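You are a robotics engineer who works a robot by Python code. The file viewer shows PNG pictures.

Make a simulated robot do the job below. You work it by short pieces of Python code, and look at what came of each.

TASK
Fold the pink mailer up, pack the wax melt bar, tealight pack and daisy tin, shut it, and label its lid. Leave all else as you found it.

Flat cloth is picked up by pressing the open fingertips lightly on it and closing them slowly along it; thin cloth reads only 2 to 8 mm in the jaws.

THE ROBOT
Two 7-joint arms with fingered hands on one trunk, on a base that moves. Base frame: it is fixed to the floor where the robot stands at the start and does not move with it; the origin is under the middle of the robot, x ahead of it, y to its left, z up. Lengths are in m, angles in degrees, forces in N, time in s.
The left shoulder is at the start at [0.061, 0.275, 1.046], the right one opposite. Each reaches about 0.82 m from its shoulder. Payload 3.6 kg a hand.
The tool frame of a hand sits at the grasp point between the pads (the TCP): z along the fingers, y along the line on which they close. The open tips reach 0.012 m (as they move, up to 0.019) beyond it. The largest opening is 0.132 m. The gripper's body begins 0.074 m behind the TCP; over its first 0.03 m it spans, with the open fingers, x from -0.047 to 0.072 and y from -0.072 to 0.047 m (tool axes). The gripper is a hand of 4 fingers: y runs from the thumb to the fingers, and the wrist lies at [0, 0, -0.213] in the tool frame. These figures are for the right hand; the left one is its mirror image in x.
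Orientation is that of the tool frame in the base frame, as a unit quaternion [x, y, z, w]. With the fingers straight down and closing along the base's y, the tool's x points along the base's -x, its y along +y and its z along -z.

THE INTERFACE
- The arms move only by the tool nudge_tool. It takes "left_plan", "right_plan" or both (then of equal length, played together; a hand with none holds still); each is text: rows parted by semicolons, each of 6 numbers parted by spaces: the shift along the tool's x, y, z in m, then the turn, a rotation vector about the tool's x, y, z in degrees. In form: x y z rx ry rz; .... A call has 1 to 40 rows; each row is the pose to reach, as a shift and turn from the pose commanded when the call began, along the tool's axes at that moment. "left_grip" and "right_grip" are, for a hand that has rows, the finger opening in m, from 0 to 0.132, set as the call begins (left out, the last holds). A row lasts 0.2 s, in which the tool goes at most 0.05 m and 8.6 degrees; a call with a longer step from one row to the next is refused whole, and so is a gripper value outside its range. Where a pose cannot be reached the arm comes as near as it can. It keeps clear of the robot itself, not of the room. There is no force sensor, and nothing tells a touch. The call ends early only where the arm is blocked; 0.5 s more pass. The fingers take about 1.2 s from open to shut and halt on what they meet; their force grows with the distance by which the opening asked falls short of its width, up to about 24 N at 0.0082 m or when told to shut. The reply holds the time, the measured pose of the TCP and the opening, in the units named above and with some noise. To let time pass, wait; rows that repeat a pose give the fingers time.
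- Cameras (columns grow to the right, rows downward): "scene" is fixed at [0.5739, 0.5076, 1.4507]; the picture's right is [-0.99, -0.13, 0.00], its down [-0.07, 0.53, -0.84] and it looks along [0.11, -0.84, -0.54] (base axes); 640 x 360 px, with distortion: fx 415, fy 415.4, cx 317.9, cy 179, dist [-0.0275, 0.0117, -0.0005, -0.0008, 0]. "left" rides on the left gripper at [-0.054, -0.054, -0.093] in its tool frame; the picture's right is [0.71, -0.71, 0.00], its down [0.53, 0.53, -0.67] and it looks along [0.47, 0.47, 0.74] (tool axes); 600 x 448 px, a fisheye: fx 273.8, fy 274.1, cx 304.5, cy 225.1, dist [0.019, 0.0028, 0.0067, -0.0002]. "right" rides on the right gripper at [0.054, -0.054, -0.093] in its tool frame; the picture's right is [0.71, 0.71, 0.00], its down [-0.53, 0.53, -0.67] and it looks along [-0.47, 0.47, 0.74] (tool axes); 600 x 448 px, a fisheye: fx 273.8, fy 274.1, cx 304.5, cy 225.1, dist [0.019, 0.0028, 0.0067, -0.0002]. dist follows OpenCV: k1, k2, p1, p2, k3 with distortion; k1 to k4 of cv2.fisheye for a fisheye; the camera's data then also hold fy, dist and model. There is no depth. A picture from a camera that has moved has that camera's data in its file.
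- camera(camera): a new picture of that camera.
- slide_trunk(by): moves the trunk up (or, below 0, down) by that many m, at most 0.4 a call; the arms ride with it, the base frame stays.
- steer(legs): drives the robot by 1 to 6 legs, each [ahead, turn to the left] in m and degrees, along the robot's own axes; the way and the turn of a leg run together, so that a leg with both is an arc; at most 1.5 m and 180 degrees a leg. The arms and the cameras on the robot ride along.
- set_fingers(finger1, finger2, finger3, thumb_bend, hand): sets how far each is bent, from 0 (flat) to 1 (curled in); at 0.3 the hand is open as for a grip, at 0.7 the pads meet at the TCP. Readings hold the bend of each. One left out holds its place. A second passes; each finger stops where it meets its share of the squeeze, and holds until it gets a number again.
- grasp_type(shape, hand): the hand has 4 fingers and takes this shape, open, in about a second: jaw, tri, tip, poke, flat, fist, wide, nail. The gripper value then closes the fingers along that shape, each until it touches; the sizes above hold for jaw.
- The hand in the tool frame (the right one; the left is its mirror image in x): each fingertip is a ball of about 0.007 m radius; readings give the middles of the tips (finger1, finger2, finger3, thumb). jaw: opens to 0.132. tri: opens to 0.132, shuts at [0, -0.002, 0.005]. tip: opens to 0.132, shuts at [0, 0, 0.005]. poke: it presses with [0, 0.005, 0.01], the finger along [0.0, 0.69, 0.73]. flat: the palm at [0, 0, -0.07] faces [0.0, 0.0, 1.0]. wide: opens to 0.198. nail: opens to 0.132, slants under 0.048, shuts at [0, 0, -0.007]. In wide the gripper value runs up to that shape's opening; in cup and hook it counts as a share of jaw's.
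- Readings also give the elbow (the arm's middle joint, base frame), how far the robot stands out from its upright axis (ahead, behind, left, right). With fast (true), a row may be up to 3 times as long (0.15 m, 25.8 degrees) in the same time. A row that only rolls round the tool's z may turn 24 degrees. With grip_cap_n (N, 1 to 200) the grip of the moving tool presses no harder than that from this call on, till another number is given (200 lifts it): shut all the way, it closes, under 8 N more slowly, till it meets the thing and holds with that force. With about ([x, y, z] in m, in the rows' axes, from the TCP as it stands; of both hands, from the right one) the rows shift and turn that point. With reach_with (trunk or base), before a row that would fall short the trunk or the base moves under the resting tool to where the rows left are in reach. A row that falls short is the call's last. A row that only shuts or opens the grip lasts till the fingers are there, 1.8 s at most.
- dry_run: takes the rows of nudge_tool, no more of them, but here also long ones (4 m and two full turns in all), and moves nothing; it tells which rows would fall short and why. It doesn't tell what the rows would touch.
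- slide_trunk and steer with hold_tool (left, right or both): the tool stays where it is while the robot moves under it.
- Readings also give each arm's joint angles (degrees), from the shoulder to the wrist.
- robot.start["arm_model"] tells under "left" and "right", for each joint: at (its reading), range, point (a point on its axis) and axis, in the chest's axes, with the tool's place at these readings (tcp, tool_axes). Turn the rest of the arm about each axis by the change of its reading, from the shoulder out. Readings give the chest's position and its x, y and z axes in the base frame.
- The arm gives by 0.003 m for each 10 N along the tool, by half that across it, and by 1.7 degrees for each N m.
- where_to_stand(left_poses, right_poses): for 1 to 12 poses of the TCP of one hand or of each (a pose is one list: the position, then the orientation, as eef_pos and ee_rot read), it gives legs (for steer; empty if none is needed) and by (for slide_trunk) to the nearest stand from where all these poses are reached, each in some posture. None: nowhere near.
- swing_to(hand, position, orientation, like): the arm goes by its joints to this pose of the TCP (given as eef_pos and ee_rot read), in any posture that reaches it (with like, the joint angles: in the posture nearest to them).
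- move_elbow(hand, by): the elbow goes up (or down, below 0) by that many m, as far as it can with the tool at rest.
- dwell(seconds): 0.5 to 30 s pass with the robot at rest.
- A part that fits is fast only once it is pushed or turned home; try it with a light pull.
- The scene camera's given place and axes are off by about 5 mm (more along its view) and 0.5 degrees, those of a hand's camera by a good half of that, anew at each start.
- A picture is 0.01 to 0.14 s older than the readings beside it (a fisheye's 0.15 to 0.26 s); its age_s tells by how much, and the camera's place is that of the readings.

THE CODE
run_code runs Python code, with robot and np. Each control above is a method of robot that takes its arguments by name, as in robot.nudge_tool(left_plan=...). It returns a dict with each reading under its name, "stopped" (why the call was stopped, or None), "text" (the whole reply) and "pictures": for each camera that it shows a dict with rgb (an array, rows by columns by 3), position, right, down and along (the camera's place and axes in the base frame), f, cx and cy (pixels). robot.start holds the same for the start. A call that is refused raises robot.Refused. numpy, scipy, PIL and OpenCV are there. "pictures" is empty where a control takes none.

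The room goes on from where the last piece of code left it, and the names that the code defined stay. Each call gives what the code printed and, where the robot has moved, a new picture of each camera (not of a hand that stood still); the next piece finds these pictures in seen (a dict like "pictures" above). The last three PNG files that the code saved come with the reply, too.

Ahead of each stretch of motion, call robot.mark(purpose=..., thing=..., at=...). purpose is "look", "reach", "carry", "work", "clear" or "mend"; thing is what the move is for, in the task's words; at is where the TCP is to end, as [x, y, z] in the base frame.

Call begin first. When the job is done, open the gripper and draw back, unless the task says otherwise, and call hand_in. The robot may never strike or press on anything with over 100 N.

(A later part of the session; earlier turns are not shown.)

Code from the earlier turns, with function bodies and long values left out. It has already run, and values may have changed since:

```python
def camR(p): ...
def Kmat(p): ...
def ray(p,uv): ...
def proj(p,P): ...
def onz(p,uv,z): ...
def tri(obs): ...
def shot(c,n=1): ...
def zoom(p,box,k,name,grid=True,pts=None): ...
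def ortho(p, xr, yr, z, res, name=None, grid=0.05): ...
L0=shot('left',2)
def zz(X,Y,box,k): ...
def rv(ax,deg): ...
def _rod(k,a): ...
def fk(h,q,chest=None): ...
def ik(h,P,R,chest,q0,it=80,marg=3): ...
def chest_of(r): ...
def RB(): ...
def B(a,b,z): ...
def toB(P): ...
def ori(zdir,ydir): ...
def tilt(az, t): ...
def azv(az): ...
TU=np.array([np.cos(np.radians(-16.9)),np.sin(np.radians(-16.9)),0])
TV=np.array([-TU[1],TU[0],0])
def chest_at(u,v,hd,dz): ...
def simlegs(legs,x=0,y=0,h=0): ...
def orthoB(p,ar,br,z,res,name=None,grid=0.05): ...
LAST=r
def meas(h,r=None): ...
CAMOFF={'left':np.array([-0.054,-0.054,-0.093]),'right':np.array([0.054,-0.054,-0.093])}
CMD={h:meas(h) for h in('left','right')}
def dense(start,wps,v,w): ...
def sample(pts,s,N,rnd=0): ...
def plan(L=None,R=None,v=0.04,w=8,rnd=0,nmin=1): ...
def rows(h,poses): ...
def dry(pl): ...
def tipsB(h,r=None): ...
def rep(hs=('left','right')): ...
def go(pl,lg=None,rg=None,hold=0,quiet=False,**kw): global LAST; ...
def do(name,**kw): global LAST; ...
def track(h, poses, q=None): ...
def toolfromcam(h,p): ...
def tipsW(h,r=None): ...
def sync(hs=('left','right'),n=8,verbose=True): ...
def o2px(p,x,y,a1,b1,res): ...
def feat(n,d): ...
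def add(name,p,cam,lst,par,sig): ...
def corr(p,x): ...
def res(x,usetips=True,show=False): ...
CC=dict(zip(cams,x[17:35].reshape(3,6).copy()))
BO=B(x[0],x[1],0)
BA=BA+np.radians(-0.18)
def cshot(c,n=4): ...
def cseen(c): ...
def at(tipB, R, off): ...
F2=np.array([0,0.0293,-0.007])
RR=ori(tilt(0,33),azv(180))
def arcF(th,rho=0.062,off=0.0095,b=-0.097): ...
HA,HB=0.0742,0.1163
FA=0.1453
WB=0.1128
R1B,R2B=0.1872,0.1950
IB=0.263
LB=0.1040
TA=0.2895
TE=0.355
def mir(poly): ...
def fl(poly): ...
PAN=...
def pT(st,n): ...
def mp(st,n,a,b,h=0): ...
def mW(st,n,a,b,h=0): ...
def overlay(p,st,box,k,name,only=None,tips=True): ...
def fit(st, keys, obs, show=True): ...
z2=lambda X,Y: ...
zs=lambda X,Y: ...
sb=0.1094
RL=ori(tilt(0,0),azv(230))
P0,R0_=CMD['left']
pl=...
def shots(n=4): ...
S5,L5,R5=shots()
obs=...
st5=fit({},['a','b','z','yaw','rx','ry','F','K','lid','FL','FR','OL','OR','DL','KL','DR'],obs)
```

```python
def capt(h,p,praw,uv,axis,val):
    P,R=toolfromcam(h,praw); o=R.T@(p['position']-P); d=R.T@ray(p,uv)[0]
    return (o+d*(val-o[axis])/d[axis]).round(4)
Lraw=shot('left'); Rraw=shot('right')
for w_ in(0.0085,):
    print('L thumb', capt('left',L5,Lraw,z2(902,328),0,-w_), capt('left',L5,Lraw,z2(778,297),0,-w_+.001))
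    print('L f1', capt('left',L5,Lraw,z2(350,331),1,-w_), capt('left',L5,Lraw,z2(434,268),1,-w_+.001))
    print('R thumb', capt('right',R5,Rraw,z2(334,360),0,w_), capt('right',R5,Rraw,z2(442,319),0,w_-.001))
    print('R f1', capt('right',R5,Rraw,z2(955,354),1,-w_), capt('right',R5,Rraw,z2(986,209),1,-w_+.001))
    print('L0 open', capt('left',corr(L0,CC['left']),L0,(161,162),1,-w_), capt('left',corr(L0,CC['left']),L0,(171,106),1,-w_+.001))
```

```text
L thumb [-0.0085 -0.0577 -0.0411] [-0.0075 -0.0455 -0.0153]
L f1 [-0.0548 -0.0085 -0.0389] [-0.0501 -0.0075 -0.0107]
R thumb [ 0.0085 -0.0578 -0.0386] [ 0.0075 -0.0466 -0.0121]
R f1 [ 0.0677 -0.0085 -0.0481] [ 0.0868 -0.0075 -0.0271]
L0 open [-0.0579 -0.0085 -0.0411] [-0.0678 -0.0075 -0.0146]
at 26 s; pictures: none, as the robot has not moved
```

```python
def fjoints(r,z,c=0.7):
    l=np.array([0.046,0.029,0.020]); b=np.array([0.037,-0.082]); d=np.array([r,z])-b; D=np.linalg.norm(d)
    qs=np.radians(np.arange(0,110,0.5))
    ex=l[0]+l[1]*np.cos(qs)+l[2]*np.cos(qs*(1+c)); ey=l[1]*np.sin(qs)+l[2]*np.sin(qs*(1+c))
    i=np.argmin(abs(np.hypot(ex,ey)-D)); q=qs[i]; a0=np.arctan2(d[0],d[1])+np.arctan2(ey[i],ex[i])
    m=b+l[0]*np.array([np.sin(a0),np.cos(a0)]); j=m+l[1]*np.array([np.sin(a0-q),np.cos(a0-q)])
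    return [b,m,j,np.array([r,z])]
def fdirs(h):
    s=1 if h=='right' else -1
    return np.array([[s,0,0],[0,1,0],[-s,0,0],[0,-1,0]],float)
def rz_of(h,r=None):
    t=np.array((r or LAST)[h+'_fingertips']); return [(float(t[i]@fdirs(h)[i]),float(t[i][2])) for i in range(4)]
def jaw(w): return [(w/2+0.007,0.005)]*4
_HC={}
def spheres(h,rz):
    key=(h,tuple(np.round(rz,4).ravel()))
    if key in _HC: return _HC[key]
    S=[];N=[]
    for i,(r,z) in enumerate(rz):
        J=fjoints(r,z,1.0 if (z<-0.002 and r<0.06) else 0.7); d=fdirs(h)[i]
        for k,(u,v) in enumerate(zip(J,J[1:])):
            for t in np.linspace(0,1,[7,6,5][k]):
                q=u+(v-u)*t; S.append([*(d*q[0]+[0,0,q[1]]),[0.009,0.008,0.0075][k]]); N.append(['f1','f2','f3','th'][i]+'pmd'[k])
    for z in(-0.094,-0.11):
        for a in np.radians(np.arange(0,360,30)): S.append([0.027*np.cos(a),0.027*np.sin(a),z,0.021]); N.append('palm')
    for z in np.arange(-0.135,-0.2,-0.015): S.append([0,0,z,0.037]); N.append('neck')
    S.append([0,0,-0.213,0.058]); N.append('wrist')
    c=CAMOFF[h]; e=c*[0.4,0.4,0]+[0,0,-0.135]; c2=c+[np.sign(c[0])*0.004,-0.004,-0.007]
    S.append([*c2,0.018]); N.append('cam')
    for t in(.3,.6): S.append([*(c2+(e-c2)*t),0.012]); N.append('cam')
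    _HC[key]=(np.array(S),np.array(N)); return _HC[key]
def hB(h,pose,rz):
    S,N=spheres(h,rz); return toB(pose[0]+S[:,:3]@pose[1].T),S[:,3],N
def clear_hh(pl_,rzl,pr_,rzr):
    A,ra,na=hB('left',pl_,rzl); C,rc,nc=hB('right',pr_,rzr)
    D=np.linalg.norm(A[:,None]-C[None],axis=2)-ra[:,None]-rc[None]; i,j=np.unravel_index(D.argmin(),D.shape)
    return round(float(D[i,j]),4),str(na[i]),str(nc[j])
def pdist(X,poly):
    V=np.array(poly); W=np.roll(V,-1,0); E=W-V; Q=X[:,None,:2]-V[None]
    t=np.clip((Q*E).sum(2)/(E*E).sum(1),0,1); d=np.linalg.norm(Q-t[...,None]*E,axis=2).min(1)
    cr=E[None,:,0]*Q[...,1]-E[None,:,1]*Q[...,0]; ins=(cr>=0).all(1)|(cr<=0).all(1)
    return np.hypot(np.where(ins,0,d),X[:,2]+0.001)-0.001
def clear_hb(h,pose,rz,st,lim=0.006):
    A,ra,na=hB(h,pose,rz); out=[]
    for n,v in PAN.items():
        R,t=pT(st,n); d=pdist((A-t)@R,v[3])-ra
        for f in sorted(set(x[:2] for x in na)):
            m=np.array([x[:2]==f for x in na]); i=np.argmin(np.where(m,d,9))
            if d[i]<lim: out.append('%s-%s %.0f'%(n,na[i],d[i]*1000))
    d=A[:,2]-ra
    if d.min()<lim-0.003: out.append('table-%s %.0f'%(na[d.argmin()],d.min()*1000))
    return out
def rebase(st):
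    global BO,BA
    BO=B(st.get('a',0),st.get('b',0),0); BA=BA+np.radians(st.get('yaw',0))
    return {k:v for k,v in st.items() if k not in('a','b','yaw')}
st=rebase(st5); print(BO,np.degrees(BA))
rzr=rz_of('right'); rzl=rz_of('left')
print(tipsB('right').round(4),tipsB('left').round(4))
RL=ori(tilt(0,0),azv(225)); PL=(B(0.018,0.035,0.0095),RL)
for az in(0,15,25,35):
    RR=ori(tilt(az,25),azv(180+az)); print('az',az)
    for th in(30,60,90,120,135):
        pr=at(arcF(th,0.058,b=-0.08),RR,F2)
        q,e,er,pts=ik('right',*pr,chest_of(LAST),LAST['right_joint angles'],it=20)
        print(th,clear_hh(PL,rzl,pr,rzr),clear_hb('right',pr,rzr,{'F':th}),clear_hb('left',PL,rzl,{'F':th})[4:],q.round(),round(pts[3]@TV,3))
```

```text
[ 0.4812109 -0.7464793  0.801    ] -13.383242770635867
[[-0.1171 -0.1829  0.0332]
 [-0.1221 -0.0829  0.0136]
 [-0.0853  0.0116  0.036 ]
 [-0.0749 -0.0912  0.046 ]] [[0.012  0.0783 0.0497]
 [0.008  0.0217 0.0498]
 [0.0634 0.0181 0.0502]
 [0.0679 0.0723 0.0502]]
az 0
30 (0.0695, 'f2p', 'thm') ['F-f2d -0'] ['table-f1d -3'] [  68.   51.  -80.  128. -135.   78.   85.] -0.945
60 (0.0552, 'f2p', 'f3d') ['F-f2d -1'] ['table-f1d -3'] [  71.   51.  -78.  126. -129.   78.   82.] -0.942
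90 (0.0297, 'palm', 'f3d') ['F-f2d -1'] ['table-f1d -3'] [  73.   50.  -77.  121. -126.   77.   78.] -0.935
120 (0.0058, 'f2p', 'f3d') ['F-f2d -1'] ['table-f1d -3'] [  74.   48.  -77.  113. -124.   74.   74.] -0.925
135 (-0.0035, 'f2p', 'f3d') ['F-f2d -1'] ['F-f1p -6', 'F-f2p -5', 'table-f1d -3'] [  74.   46.  -78.  110. -124.   73.   72.] -0.919
az 15
30 (0.0561, 'f2p', 'thm') ['F-f2d -0', 'F-f3d -2'] ['table-f1d -3'] [  69.   54.  -82.  128. -132.   69.   70.] -0.955
60 (0.0557, 'f2p', 'thm') ['F-f2d -1', 'F-f3d -4'] ['table-f1d -3'] [  72.   54.  -80.  126. -127.   69.   67.] -0.953
90 (0.0486, 'palm', 'thm') ['F-f2d -1', 'F-f3d 3'] ['table-f1d -3'] [  74.   53.  -79.  121. -122.   68.   63.] -0.945
120 (0.0269, 'palm', 'f3d') ['F-f2d -1'] ['table-f1d -3'] [  75.   50.  -79.  114. -120.   66.   59.] -0.934
135 (0.0171, 'f2p', 'f3d') ['F-f2d -1'] ['F-f1p -6', 'F-f2p -5', 'table-f1d -3'] [  75.   49.  -80.  110. -120.   64.   57.] -0.928
az 25
30 (0.0505, 'f2p', 'thm') ['F-f2d 0', 'F-f3d 5'] ['table-f1d -3'] [  70.   56.  -84.  127. -130.   62.   59.] -0.96
60 (0.0486, 'f2p', 'thm') ['F-f2d -1'] ['table-f1d -3'] [  74.   56.  -82.  125. -124.   63.   56.] -0.958
90 (0.0405, 'palm', 'thm') ['F-f2d -1'] ['table-f1d -3'] [  76.   55.  -81.  120. -119.   62.   52.] -0.95
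120 (0.0319, 'palm', 'thm') ['F-f2d -1'] ['table-f1d -3'] [  77.   52.  -81.  113. -116.   60.   47.] -0.938
135 (0.0309, 'f2p', 'f3d') ['F-f2d -1'] ['F-f1p -6', 'F-f2p -5', 'table-f1d -3'] [  77.   50.  -81.  109. -116.   59.   45.] -0.932
az 35
30 (0.0484, 'f2p', 'thm') ['F-f2d 0'] ['table-f1d -3'] [  73.   57.  -87.  127. -126.   56.   48.] -0.963
60 (0.0446, 'f2p', 'thm') ['F-f2d -1'] ['table-f1d -3'] [  75.   57.  -84.  125. -119.   57.   45.] -0.961
90 (0.0348, 'palm', 'thm') ['F-f2d -1'] ['table-f1d -3'] [  78.   56.  -83.  119. -114.   56.   40.] -0.953
120 (0.0226, 'palm', 'thm') ['F-f2d -1'] ['table-f1d -3'] [  78.   53.  -83.  112. -111.   55.   35.] -0.941
135 (0.0217, 'palm', 'thp') ['F-f2d -1'] ['F-f1p -6', 'F-f2p -5', 'table-f1d -3'] [  78.   51.  -84.  108. -110.   54.   32.] -0.934
at 26 s; pictures: none, as the robot has not moved
```

```python
def seq(*stages):
    # stages: dicts for plan(); played one after another, an idle hand holds its pose
    keep=dict(CMD); out={'left':[],'right':[]}; used=set()
    for s in stages:
        s=dict(s); hold=s.pop('hold',0); p=plan(**s); N=len(next(iter(p.values()))); used|=set(p)
        for h in out:
            x=p.get(h,[CMD[h]]*N); x=x+[x[-1]]*hold; out[h]+=x; CMD[h]=x[-1]
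    CMD.update(keep); return {h:out[h] for h in out if h in used}
def chk(pl,st=None,rzl=None,rzr=None,every=1):
    rzl=rzl or rz_of('left'); rzr=rzr or rz_of('right'); N=len(next(iter(pl.values())))
    Ls=pl.get('left',[CMD['left']]*N); Rs=pl.get('right',[CMD['right']]*N)
    c=[clear_hh(a,rzl,b,rzr) for a,b in zip(Ls,Rs)]; i=int(np.argmin([x[0] for x in c])); print('rows',N,'hand-hand',c[i],'row',i)
    for h in pl: track(h,pl[h])
    if st is not None:
        for i in range(0,N,every):
            s=st(i) if callable(st) else st
            o=[(h,clear_hb(h,pl[h][i],rzl if h=='left' else rzr,s)) for h in pl]; o=[x for x in o if x[1]]
            if o: print(i,o)
def drys(pl):
    r=robot.dry_run(**{h+'_plan':rows(h,p[:40]) for h,p in pl.items()}); print(r['text'].split('\n')[0] if r.get('every row is in reach') is not None or 'every row is in reach' in r['text'] else r['text'])
RL=ori(tilt(0,0),azv(225)); RR=ori(tilt(0,28),azv(180))
wp=[at(arcF(th,min(0.058,0.049+(th-30)*0.0004),b=-0.086),RR,F2) for th in range(30,121,10)]
pl=seq(dict(L=[(B(0.02,0.045,0.03),RL),(B(0.02,0.045,0.010),RL)],R=[at((-0.123,-0.085,0.016),RR,F2)],v=0.013,w=5,hold=1),dict(R=wp,v=0.013))
chk(pl); drys(pl)
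robot.mark(purpose='work',thing='pink mailer: front wall',at=wp[-1][0].tolist())
go(pl);
S6,L6,R6=shots()
```

```text
rows 13 hand-hand (0.0018, 'f2p', 'f3d') row 12
left end q [ 89.  14. -92.  62. -85.  71. 122.] max err 0.0 0.0 elbow v min -0.275 end -0.275
right end q [  79.   50.  -84.  116. -127.   69.   79.] max err 0.0 0.0 elbow v min -0.948 end -0.929
every row is in reach
t 29.0 stopped None
left B [0.0205 0.0451 0.0156] err mm [0.5 0.1 5.6] deg 0.3 w 0.0646 jaw bend [0.51, 0.51, 0.5, 0.5] q [ 88.  15. -88.  63. -88.  74. 122.] elbow v -0.269 z 1.107
   tips tool [[-0.0369, 0.0, 0.0053], [-0.0001, 0.0378, 0.0053], [0.0389, -0.0004, 0.0049], [0.0004, -0.0389, 0.005]]
   tips B [[-0.0057, 0.0711, 0.0102], [-0.0062, 0.0184, 0.0104], [0.0484, 0.018, 0.0108], [0.0482, 0.0725, 0.0105]]
right B [-0.0251 -0.0849  0.067 ] err mm [-1.1  1.1  2.4] deg 0.2 w 0.0873 fingers bend [0.01, 0.57, 0.0, 0.49] q [  73.   49.  -76.  117. -128.   75.   76.] elbow v -0.933 z 1.098
   tips tool [[0.0982, -0.0004, -0.0107], [0.0, 0.0329, -0.0053], [-0.0989, -0.0007, -0.0134], [0.0007, -0.0293, -0.007]]
   tips B [[-0.0295, -0.1831, 0.0768], [-0.0567, -0.085, 0.0563], [-0.031, 0.014, 0.0791], [-0.0025, -0.0856, 0.0869]]
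at 29 s; pictures: scene, right, left
```

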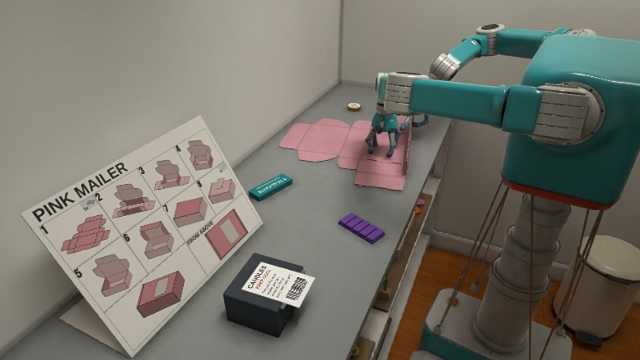

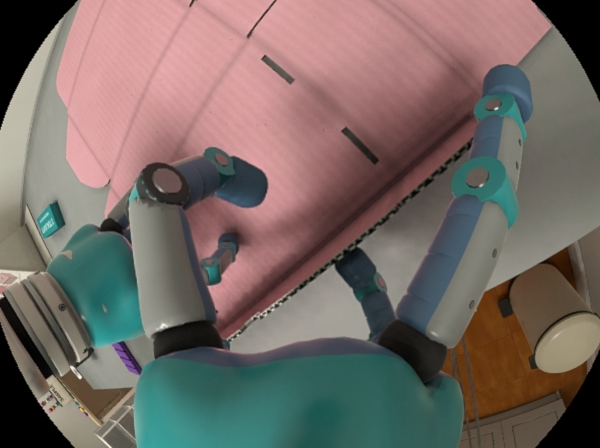

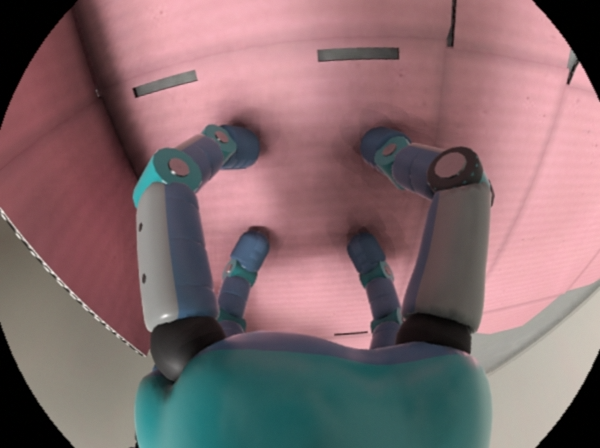

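```python
st6={'F':110}
overlay(R6,st6,(0,0,600,448),2,'b.png'); overlay(L6,st6,(0,0,600,448),2,'c.png'); overlay(S6,st6,(270,70,470,200),7,'a.png')
```

```text
at 29 s; pictures: b.png, c.png, a.png
```

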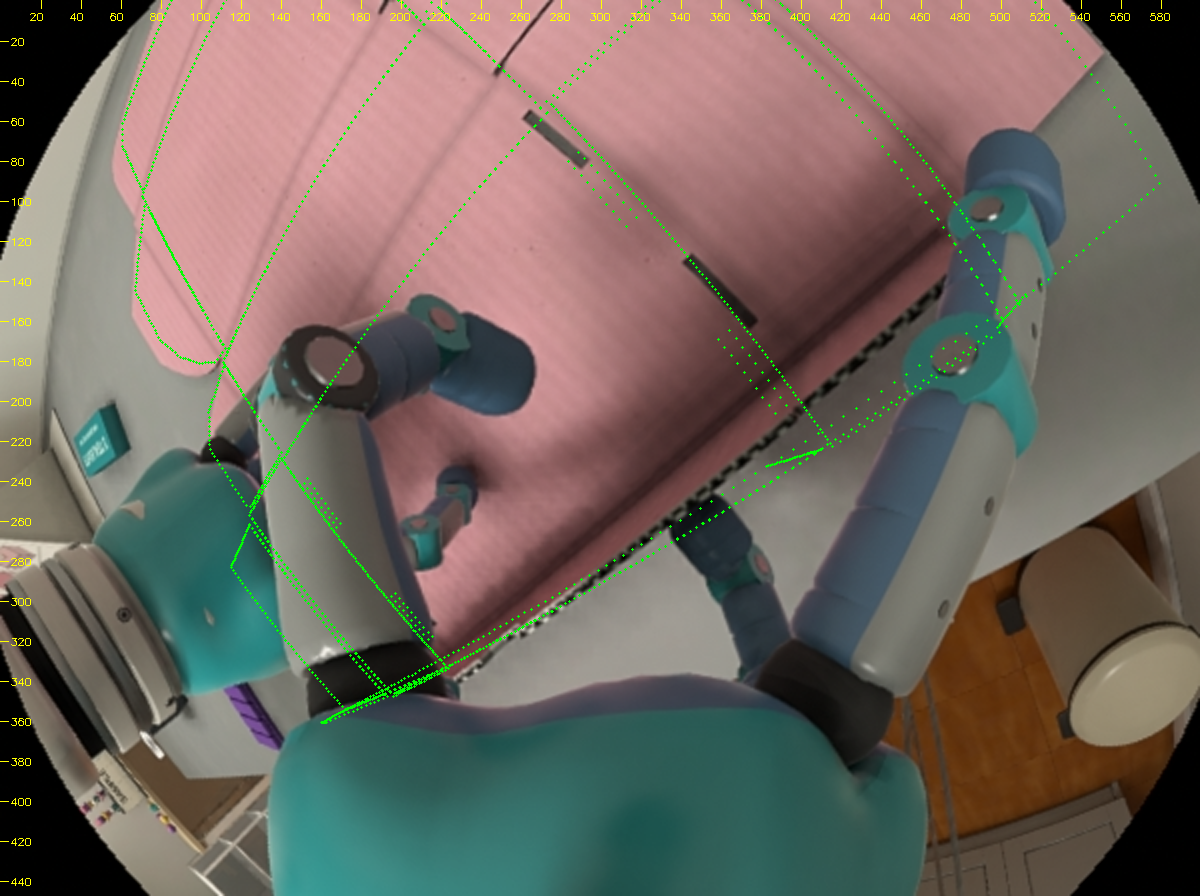

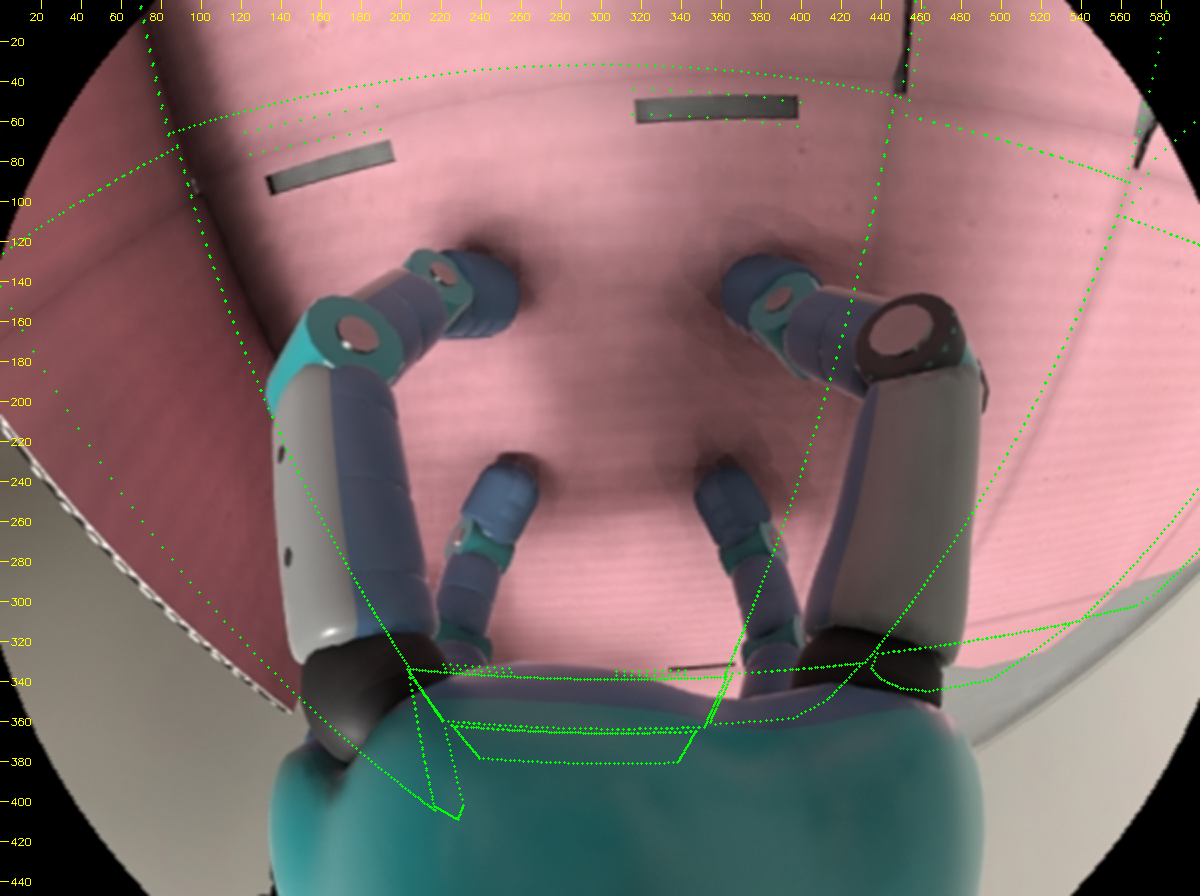

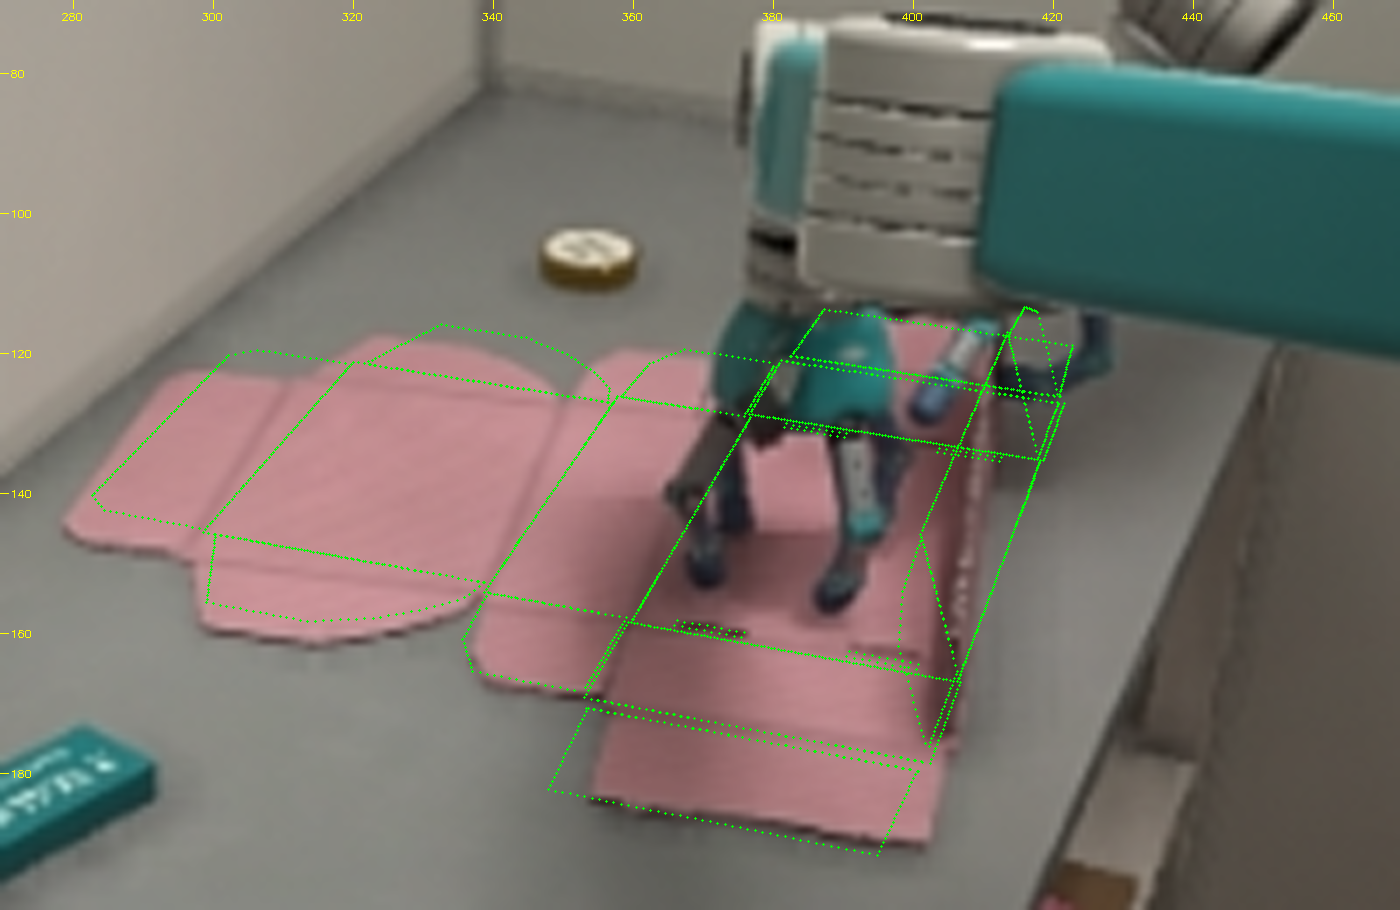

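```python
FT=((-FA,-WB),(-FA,WB))
obs=[(R6,'base',-0.024,-sb,z2(687,258)),(R6,'base',-0.055,-sb,z2(753,324)),(R6,'base',0.055,-sb,z2(526,114)),(R6,'base',0.024,-sb,z2(585,164)),
(L6,'base',0.024,sb,z2(636,112)),(L6,'base',0.055,sb,z2(799,107)),(L6,'base',-0.055,sb,z2(267,186)),(L6,'base',-0.024,sb,z2(394,150)),(L6,'base',0.024,-sb,z2(669,669)),(L6,'base',0.055,-sb,z2(734,665)),
(R6,'F',*FT,z2(690,495)),(R6,'F',*FT,z2(520,625)),(R6,'F',*FT,z2(760,437)),(L6,'F',*FT,z2(120,585)),(L6,'F',*FT,z2(220,662)),
(S6,'IL',0.0686,IB,zs(591,797)),(S6,'IL',-0.0686,IB,zs(931,840)),(S6,'DL',0.2613,0.167,zs(203,625)),(S6,'lid',TA,LB,zs(196,552)),(S6,'lid',FA,-LB,zs(565,397))]
st6=fit({'F':95,'yaw':7},['a','b','z','yaw','rx','ry','F'],obs)
print(mp(st6,'T',TE,0.088),mp(st6,'T',TE,-0.088), [ (mW(st6,'T',TE,y)@TU) for y in(0.088,-0.088)])
zoom(R6,(300,190,420,290),10,'a.png')
```

```text
{'a': 0.0135, 'b': -0.004, 'z': 0.0009, 'yaw': 6.5, 'rx': 0.2, 'ry': 0.1, 'F': 94.3} res [1.5 2.6 1.2 1.5 1.  1.6 2.  1.8 2.3 3.7 0.1 2.3 0.6 3.1 1.4 0.9 1.3 1.1
 2.6 1.8]
[0.35623088 0.12380015 0.00080124] [ 3.76228449e-01 -5.10588440e-02  1.46828612e-04] [np.float64(1.0253984014918545), np.float64(1.0560842454844814)]
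at 29 s; pictures: a.png
```

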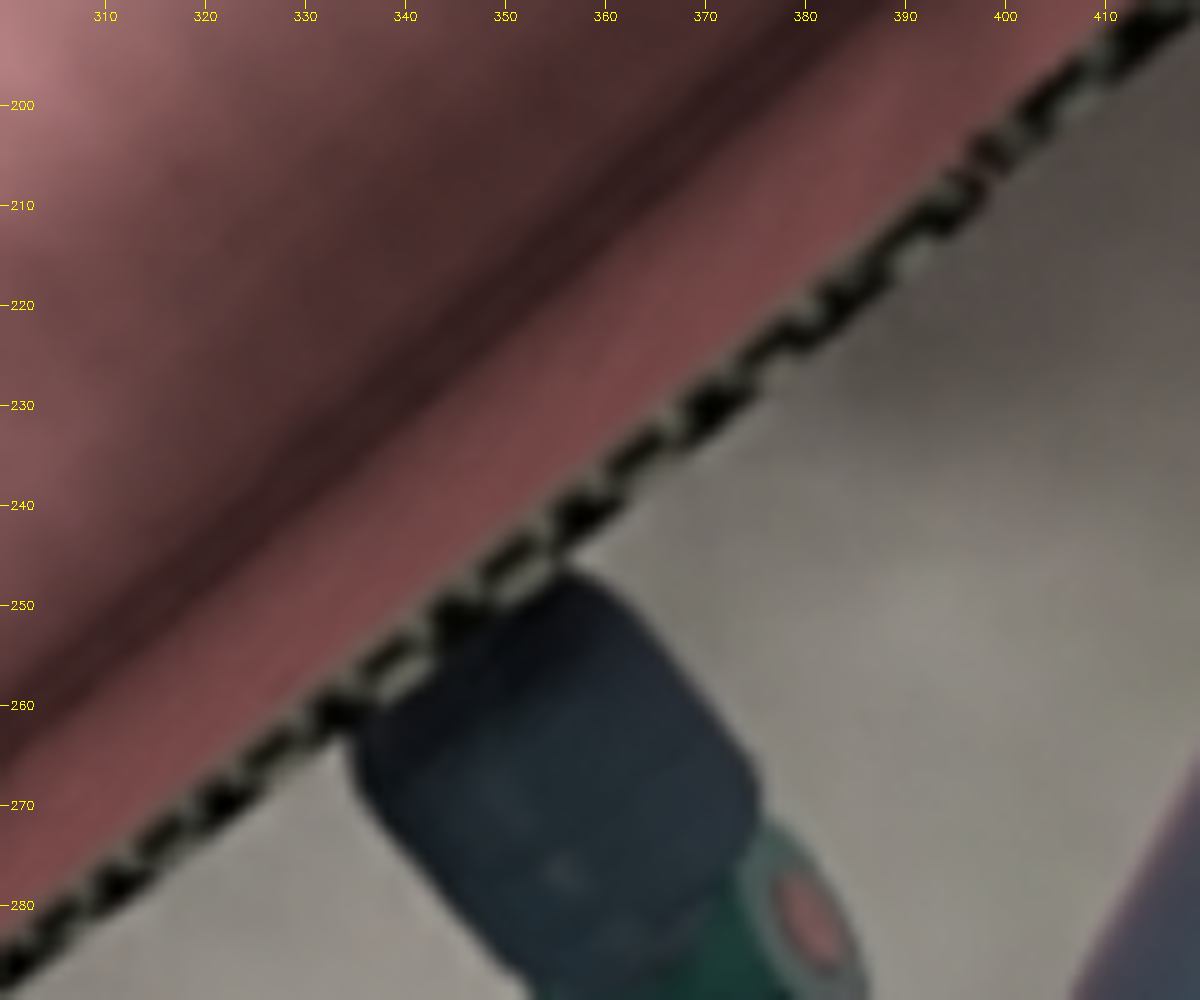

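```python
st=rebase(st6); print(BO,np.degrees(BA)); print(tipsB('right').round(4),tipsB('left').round(4))
rzl=rz_of('left'); rzr=rz_of('right'); Lm=meas('left')
for th in(105,110,115,120,125):
    pr=at(arcF(th+4,0.058,b=-0.078),CMD['right'][1],F2)
    print(th,[x for x in clear_hb('left',Lm,rzl,{'F':th},0.012) if x[0]=='F'],clear_hh(Lm,rzl,pr,rzr),clear_hb('right',pr,rzr,{'F':th}),toB(pr[0]).round(4))
print(toB(CMD['right'][0]+CMD['right'][1]@F2), arcF(94,0.056))
```

```text
[ 0.49345437 -0.7534703   0.801     ] -6.858881682102419
[[-0.0631 -0.1731  0.0768]
 [-0.079  -0.0726  0.0563]
 [-0.0422  0.0229  0.0791]
 [-0.0252 -0.0792  0.0869]] [[-0.0106  0.0768  0.0102]
 [-0.0171  0.0244  0.0104]
 [ 0.0371  0.0179  0.0108]
 [ 0.0431  0.072   0.0105]]
105 [] (-0.0088, 'f2p', 'f3d') ['F-f2d -3'] [-0.0351 -0.0813  0.0675]
110 [] (-0.0134, 'f2p', 'f3d') ['F-f2d -3'] [-0.0301 -0.0813  0.0664]
115 ['F-f2p 8'] (-0.013, 'f2p', 'f3d') ['F-f2d -3'] [-0.0252 -0.0813  0.0649]
120 ['F-f1p 10', 'F-f2p 2'] (-0.0097, 'f2p', 'f3d') ['F-f2d -4'] [-0.0205 -0.0813  0.063 ]
125 ['F-f1p 4', 'F-f2p -4'] (-0.0074, 'f2p', 'f3d') ['F-f2d -4'] [-0.0159 -0.0813  0.0606]
[-0.07564507 -0.07391625  0.05697947] (np.float64(-0.07957049594779732), -0.097, np.float64(0.05852627331511935))
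at 29 s; pictures: none, as the robot has not moved
```

```python
RR=ori(tilt(7,31),azv(187))
PL,RL=CMD['left']
wp=[at(arcF(th+4,0.058,b=b_),RR,F2) for th,b_ in((102,-0.085),(110,-0.093),(118,-0.096))]
for th,pr in zip((102,110,118),wp): print(th,clear_hh(Lm,rzl,pr,rzr),clear_hb('right',pr,rzr,{'F':th}))
bk=[at(arcF(100,0.058),RR,F2),at((-0.10,-0.10,0.056),RR,F2),at((-0.128,-0.11,0.052),RR,F2)]
pl=seq(dict(L=[(PL-[0,0,0.003],RL)]),dict(R=wp,v=0.009,w=5,hold=1))
chk(pl); drys(pl)
```

```text
102 (0.0175, 'f2p', 'f3d') ['F-f2d -3', 'F-f3d 1']
110 (0.0112, 'f2p', 'f3d') ['F-f2d -3', 'F-f3d 2']
118 (0.0053, 'f2p', 'f3d') ['F-f2d -4', 'F-f3d 3']
rows 8 hand-hand (0.0033, 'f2p', 'f3d') row 0
left end q [ 88.  14. -91.  63. -86.  72. 122.] max err 0.0 0.0 elbow v min -0.274 end -0.274
right end q [  75.   54.  -80.  112. -126.   59.   59.] max err 0.0 0.0 elbow v min -0.951 end -0.949
every row is in reach
at 29 s; pictures: scene
```

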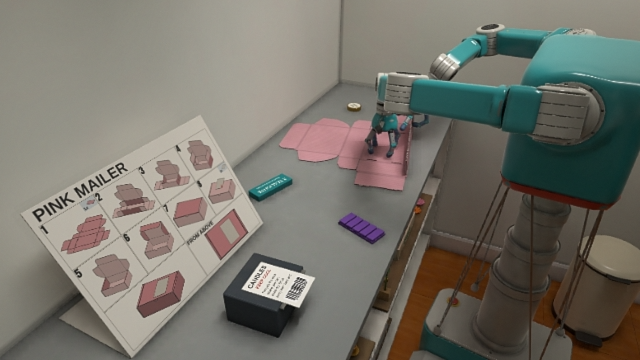

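```python
robot.mark(purpose='work',thing='pink mailer: front wall',at=wp[-1][0].tolist())
go(pl); R7=cshot('right',2); L7=cshot('left',2)
bk=[at((-0.065,-0.098,0.064),RR,F2),at((-0.10,-0.105,0.066),RR,F2),at((-0.125,-0.125,0.062),RR,F2)]
robot.mark(purpose='clear',thing='pink mailer: front wall',at=bk[-1][0].tolist())
go(plan(R=bk,v=0.02,rnd=1))
S8,L8,R8=shots()
overlay(R7,{'F':118},(0,0,600,448),2,'a.png');overlay(R8,{'F':90},(0,0,600,448),2,'b.png'); overlay(L8,{'F':90},(0,0,600,448),2,'c.png')
```

```text
t 31.1 stopped None
left B [0.0125 0.048  0.0153] err mm [0.5 0.1 8.3] deg 0.4 w 0.0651 jaw bend [0.51, 0.5, 0.5, 0.5] q [ 88.  14. -88.  63. -88.  74. 122.] elbow v -0.268 z 1.107
   tips tool [[-0.0393, 0.0002, 0.0048], [0.0001, 0.0392, 0.0049], [0.0389, -0.0004, 0.0049], [0.0004, -0.0389, 0.005]]
   tips B [[-0.0122, 0.0785, 0.0103], [-0.018, 0.0234, 0.0106], [0.0371, 0.0179, 0.0106], [0.0431, 0.072, 0.0101]]
right B [-0.0235 -0.0907  0.0689] err mm [-0.7  1.8  3.6] deg 0.3 w 0.0873 fingers bend [0.01, 0.58, 0.0, 0.49] q [  72.   54.  -76.  113. -126.   62.   57.] elbow v -0.952 z 1.100
   tips tool [[0.0982, -0.0004, -0.0107], [0.0002, 0.0319, -0.0054], [-0.0989, -0.0007, -0.0134], [0.0007, -0.0293, -0.007]]
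   tips B [[-0.0169, -0.1888, 0.0778], [-0.0534, -0.0944, 0.0571], [-0.0415, 0.0067, 0.0812], [-0.0021, -0.0889, 0.09]]
t 32.6 stopped None
right B [-0.097  -0.1215  0.0697] err mm [-0.5  0.  -1.4] deg 0.3 w 0.0873 fingers bend [0.01, 0.6, 0.0, 0.49] q [  68.   66.  -76.  128. -129.   61.   61.] elbow v -1.001 z 1.117
   tips tool [[0.0982, -0.0004, -0.0107], [-0.0004, 0.0294, -0.0068], [-0.0989, -0.0007, -0.0134], [0.0007, -0.0293, -0.007]]
   tips B [[-0.0904, -0.2196, 0.0788], [-0.1256, -0.1245, 0.0603], [-0.1152, -0.0241, 0.0818], [-0.0757, -0.1197, 0.0909]]
at 33 s; pictures: scene, right, a.png, b.png, c.png
```

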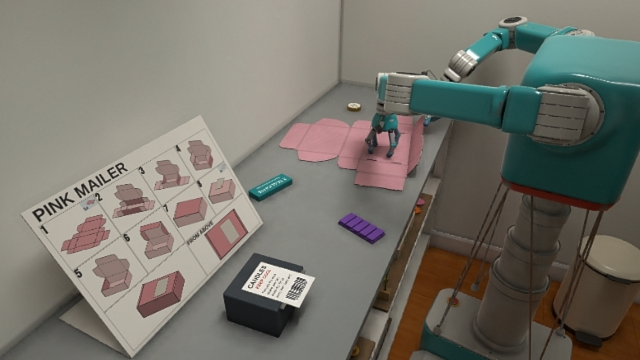

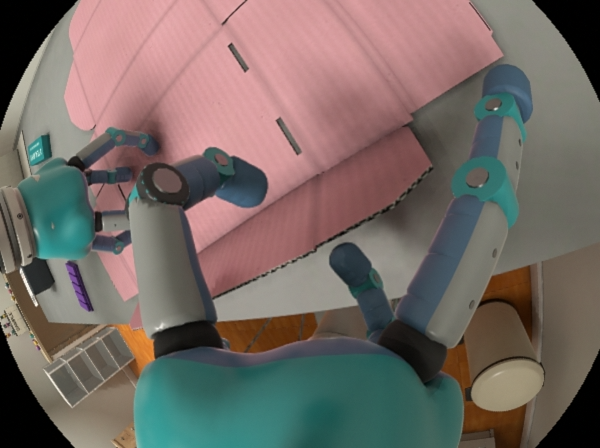

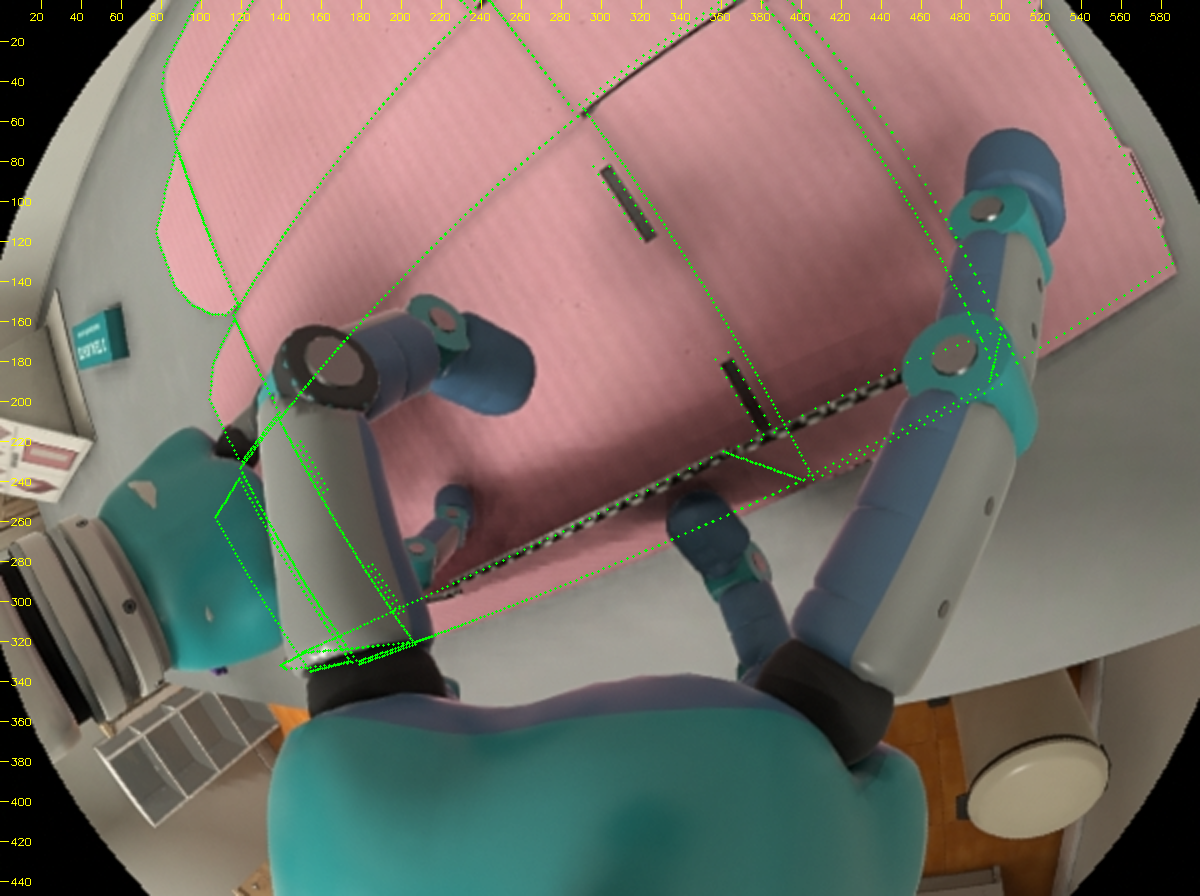

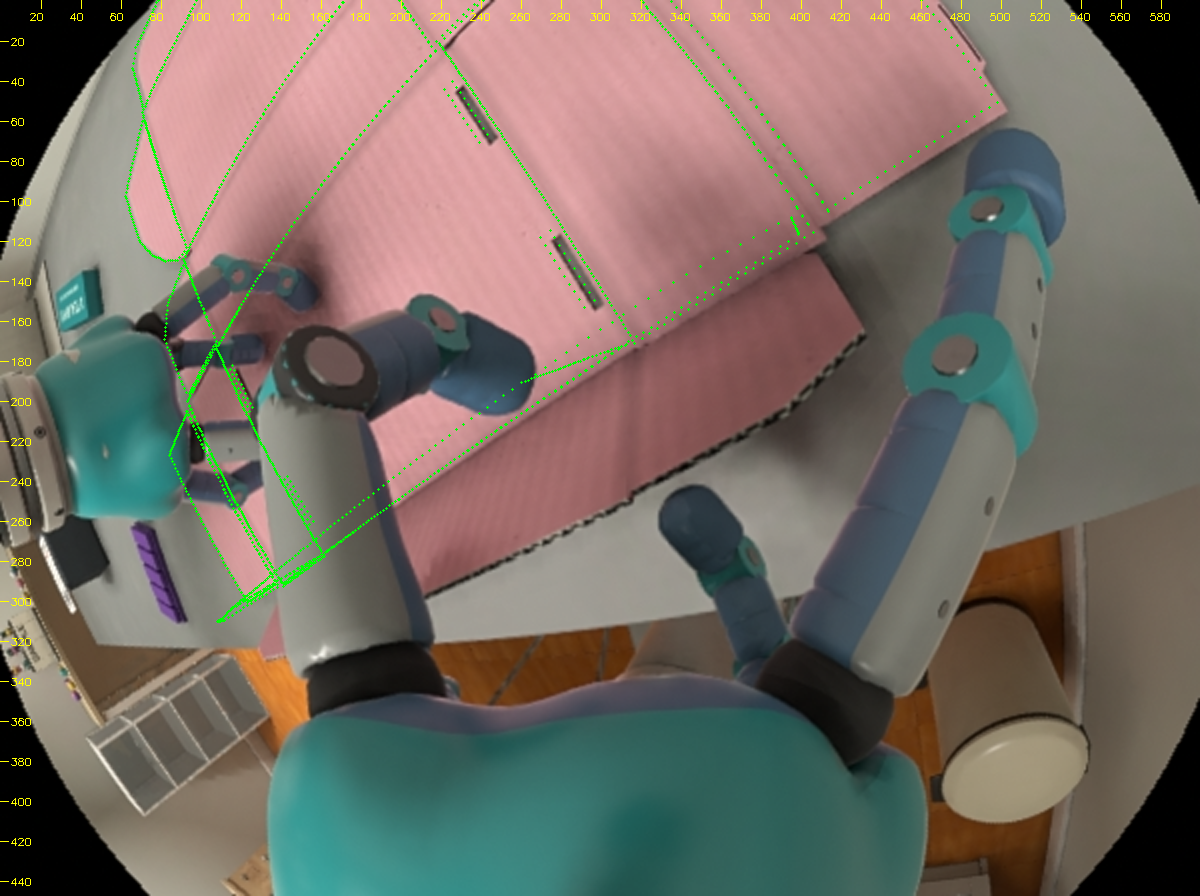

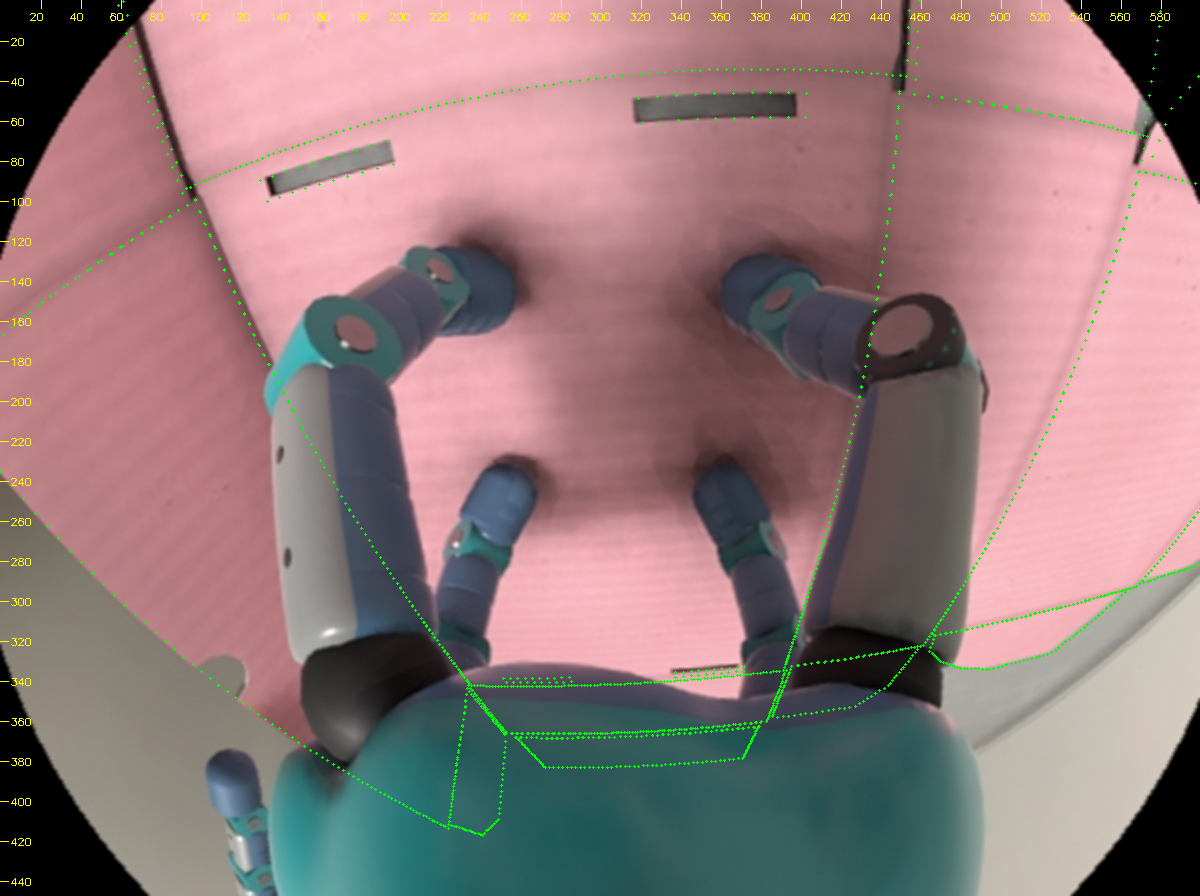

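```python
obs=[(R8,'base',-0.024,-sb,z2(556,238)),(R8,'base',-0.055,-sb,z2(599,308)),(R8,'base',0.055,-sb,z2(460,88)),(R8,'base',0.024,-sb,z2(493,143)),
(L8,'base',0.024,sb,z2(634,111)),(L8,'base',0.055,sb,z2(797,105)),(L8,'base',-0.055,sb,z2(267,188)),(L8,'base',-0.024,sb,z2(394,150)),
(R8,'F',-FA,-WB,z2(630,499)),(R8,'F',*FT,z2(450,581)),(R8,'FR',-0.1278,-0.1829,z2(864,335)),(R8,'IR',-0.0686,-IB,z2(1006,112))]
st8=fit({'F':60},['a','b','z','yaw','F','FR'],obs)
obs=[(R7,'base',-0.024,-sb,z2(727,362)),(R7,'base',0.055,-sb,z2(606,168)),(R7,'base',0.024,-sb,z2(651,239)),(R7,'F',*FT,z2(500,558)),(R7,'F',*FT,z2(700,464)),(R7,'IR',-0.0686,-IB,z2(1176,271))]
st7=fit({'F':118},['a','b','F'],obs)
```

```text
{'a': -0.0015, 'b': -0.0007, 'z': -0.002, 'yaw': -0.3, 'F': 59.2, 'FR': -2.1} res [0.8 0.6 1.1 0.3 1.2 1.9 1.6 1.5 1.4 1.2 1.6 3.4]
{'a': -0.0027, 'b': -0.0005, 'F': 120.5} res [0.3 1.1 0.6 1.1 0.9 0.6]
at 33 s; pictures: none, as the robot has not moved
```

```python
st={'F':59}
RL=ori(tilt(0,0),azv(225)); PL=B(0.064,0.04,0.007)
def RF(th):
    return ori(tilt(np.interp(th,[110,150],[0,10]),np.interp(th,[110,160],[30,24])),azv(180+np.interp(th,[110,150],[0,10])))
ths=list(range(60,171,10))
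wp=[at(arcF(th,0.058,0.010,b=-0.088),RF(th),F2) for th in ths]
for th,pr in zip(ths,wp): print(th,clear_hh((PL+[0,0,.008],RL),jaw(0.065),pr,rzr),clear_hb('right',pr,rzr,{'F':th}),[x for x in clear_hb('left',(PL+[0,0,.008],RL),jaw(0.065),{'F':th}) if x[0]=='F'])
pl=seq(dict(L=[(B(0.014,0.047,0.028),CMD['left'][1]),(B(0.06,0.04,0.028),RL),(PL,RL)],R=[at((-0.13,-0.10,0.045),RF(60),F2),at(arcF(55,0.058,0.012,b=-0.088),RF(60),F2)],v=0.02,w=5,hold=1),dict(R=wp,v=0.014,hold=1))
chk(pl); drys(pl)
```

```text
60 (0.0986, 'f2p', 'f3d') ['F-f2d 4'] []
70 (0.0911, 'f2p', 'f3d') ['F-f2d 4'] []
80 (0.0828, 'f2p', 'f3d') ['F-f2d 3'] []
90 (0.074, 'f2p', 'f3d') ['F-f2d 3'] []
100 (0.0645, 'f2p', 'f3d') ['F-f2d 2', 'F-f3d 6'] []
110 (0.0544, 'f2p', 'f3d') ['F-f2d 1', 'F-f3d 6'] []
120 (0.048, 'f2p', 'f3d') ['F-f2d 1', 'F-f3d 5'] []
130 (0.0419, 'f2p', 'f3d') ['F-f2d 0'] []
140 (0.0363, 'f2p', 'f3d') ['F-f2d -0'] []
150 (0.0323, 'f2p', 'f3d') ['F-f2d -1'] []
160 (0.0267, 'f2p', 'f3d') ['F-f2d -2'] []
170 (0.0244, 'f2m', 'f3d') ['F-f2d -2'] []
rows 16 hand-hand (0.023, 'f2p', 'f3d') row 14
left end q [ 88.   7. -90.  41. -82.  74. 113.] max err 0.0 0.0 elbow v min -0.306 end -0.306
right end q [  76.   45.  -83.   96. -115.   57.   47.] max err 0.0 0.0 elbow v min -0.992 end -0.911
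every row is in reach
at 33 s; pictures: scene
```

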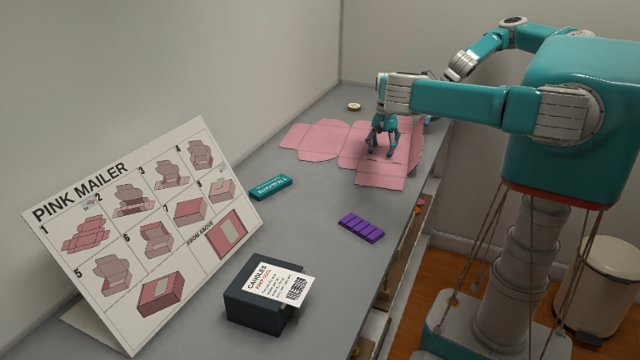

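```python
robot.mark(purpose='work',thing='pink mailer: front wall',at=wp[-1][0].tolist())
go(pl); R9=cshot('right',2); L9=cshot('left',2)
overlay(R9,{'F':166},(0,0,600,448),2,'a.png');overlay(L9,{'F':166},(0,0,600,448),2,'b.png')
```

```text
t 36.3 stopped None
left B [0.0636 0.0408 0.0146] err mm [-0.4  0.8  7.6] deg 0.6 w 0.0643 jaw bend [0.52, 0.51, 0.5, 0.5] q [ 87.   8. -87.  42. -85.  75. 114.] elbow v -0.302 z 1.097
   tips tool [[-0.0369, -0.0006, 0.0051], [0.0006, 0.0382, 0.0053], [0.0394, -0.0007, 0.0068], [0.0004, -0.0389, 0.005]]
   tips B [[0.0379, 0.0671, 0.0091], [0.0372, 0.0132, 0.0094], [0.0922, 0.0135, 0.0082], [0.0913, 0.0681, 0.0095]]
right B [ 0.0055 -0.0835  0.0344] err mm [-5.1 -0.6  7. ] deg 0.5 w 0.0873 fingers bend [0.01, 0.65, 0.0, 0.49] q [  73.   45.  -77.   97. -116.   62.   45.] elbow v -0.914 z 1.087
   tips tool [[0.0982, -0.0004, -0.0107], [-0.0005, 0.0268, -0.0129], [-0.099, -0.0002, -0.0129], [0.0007, -0.0293, -0.007]]
   tips B [[0.0185, -0.1808, 0.0449], [-0.0239, -0.0881, 0.0355], [-0.0166, 0.0132, 0.0458], [0.0292, -0.0799, 0.0526]]
at 36 s; pictures: scene, right, left, a.png, b.png
```

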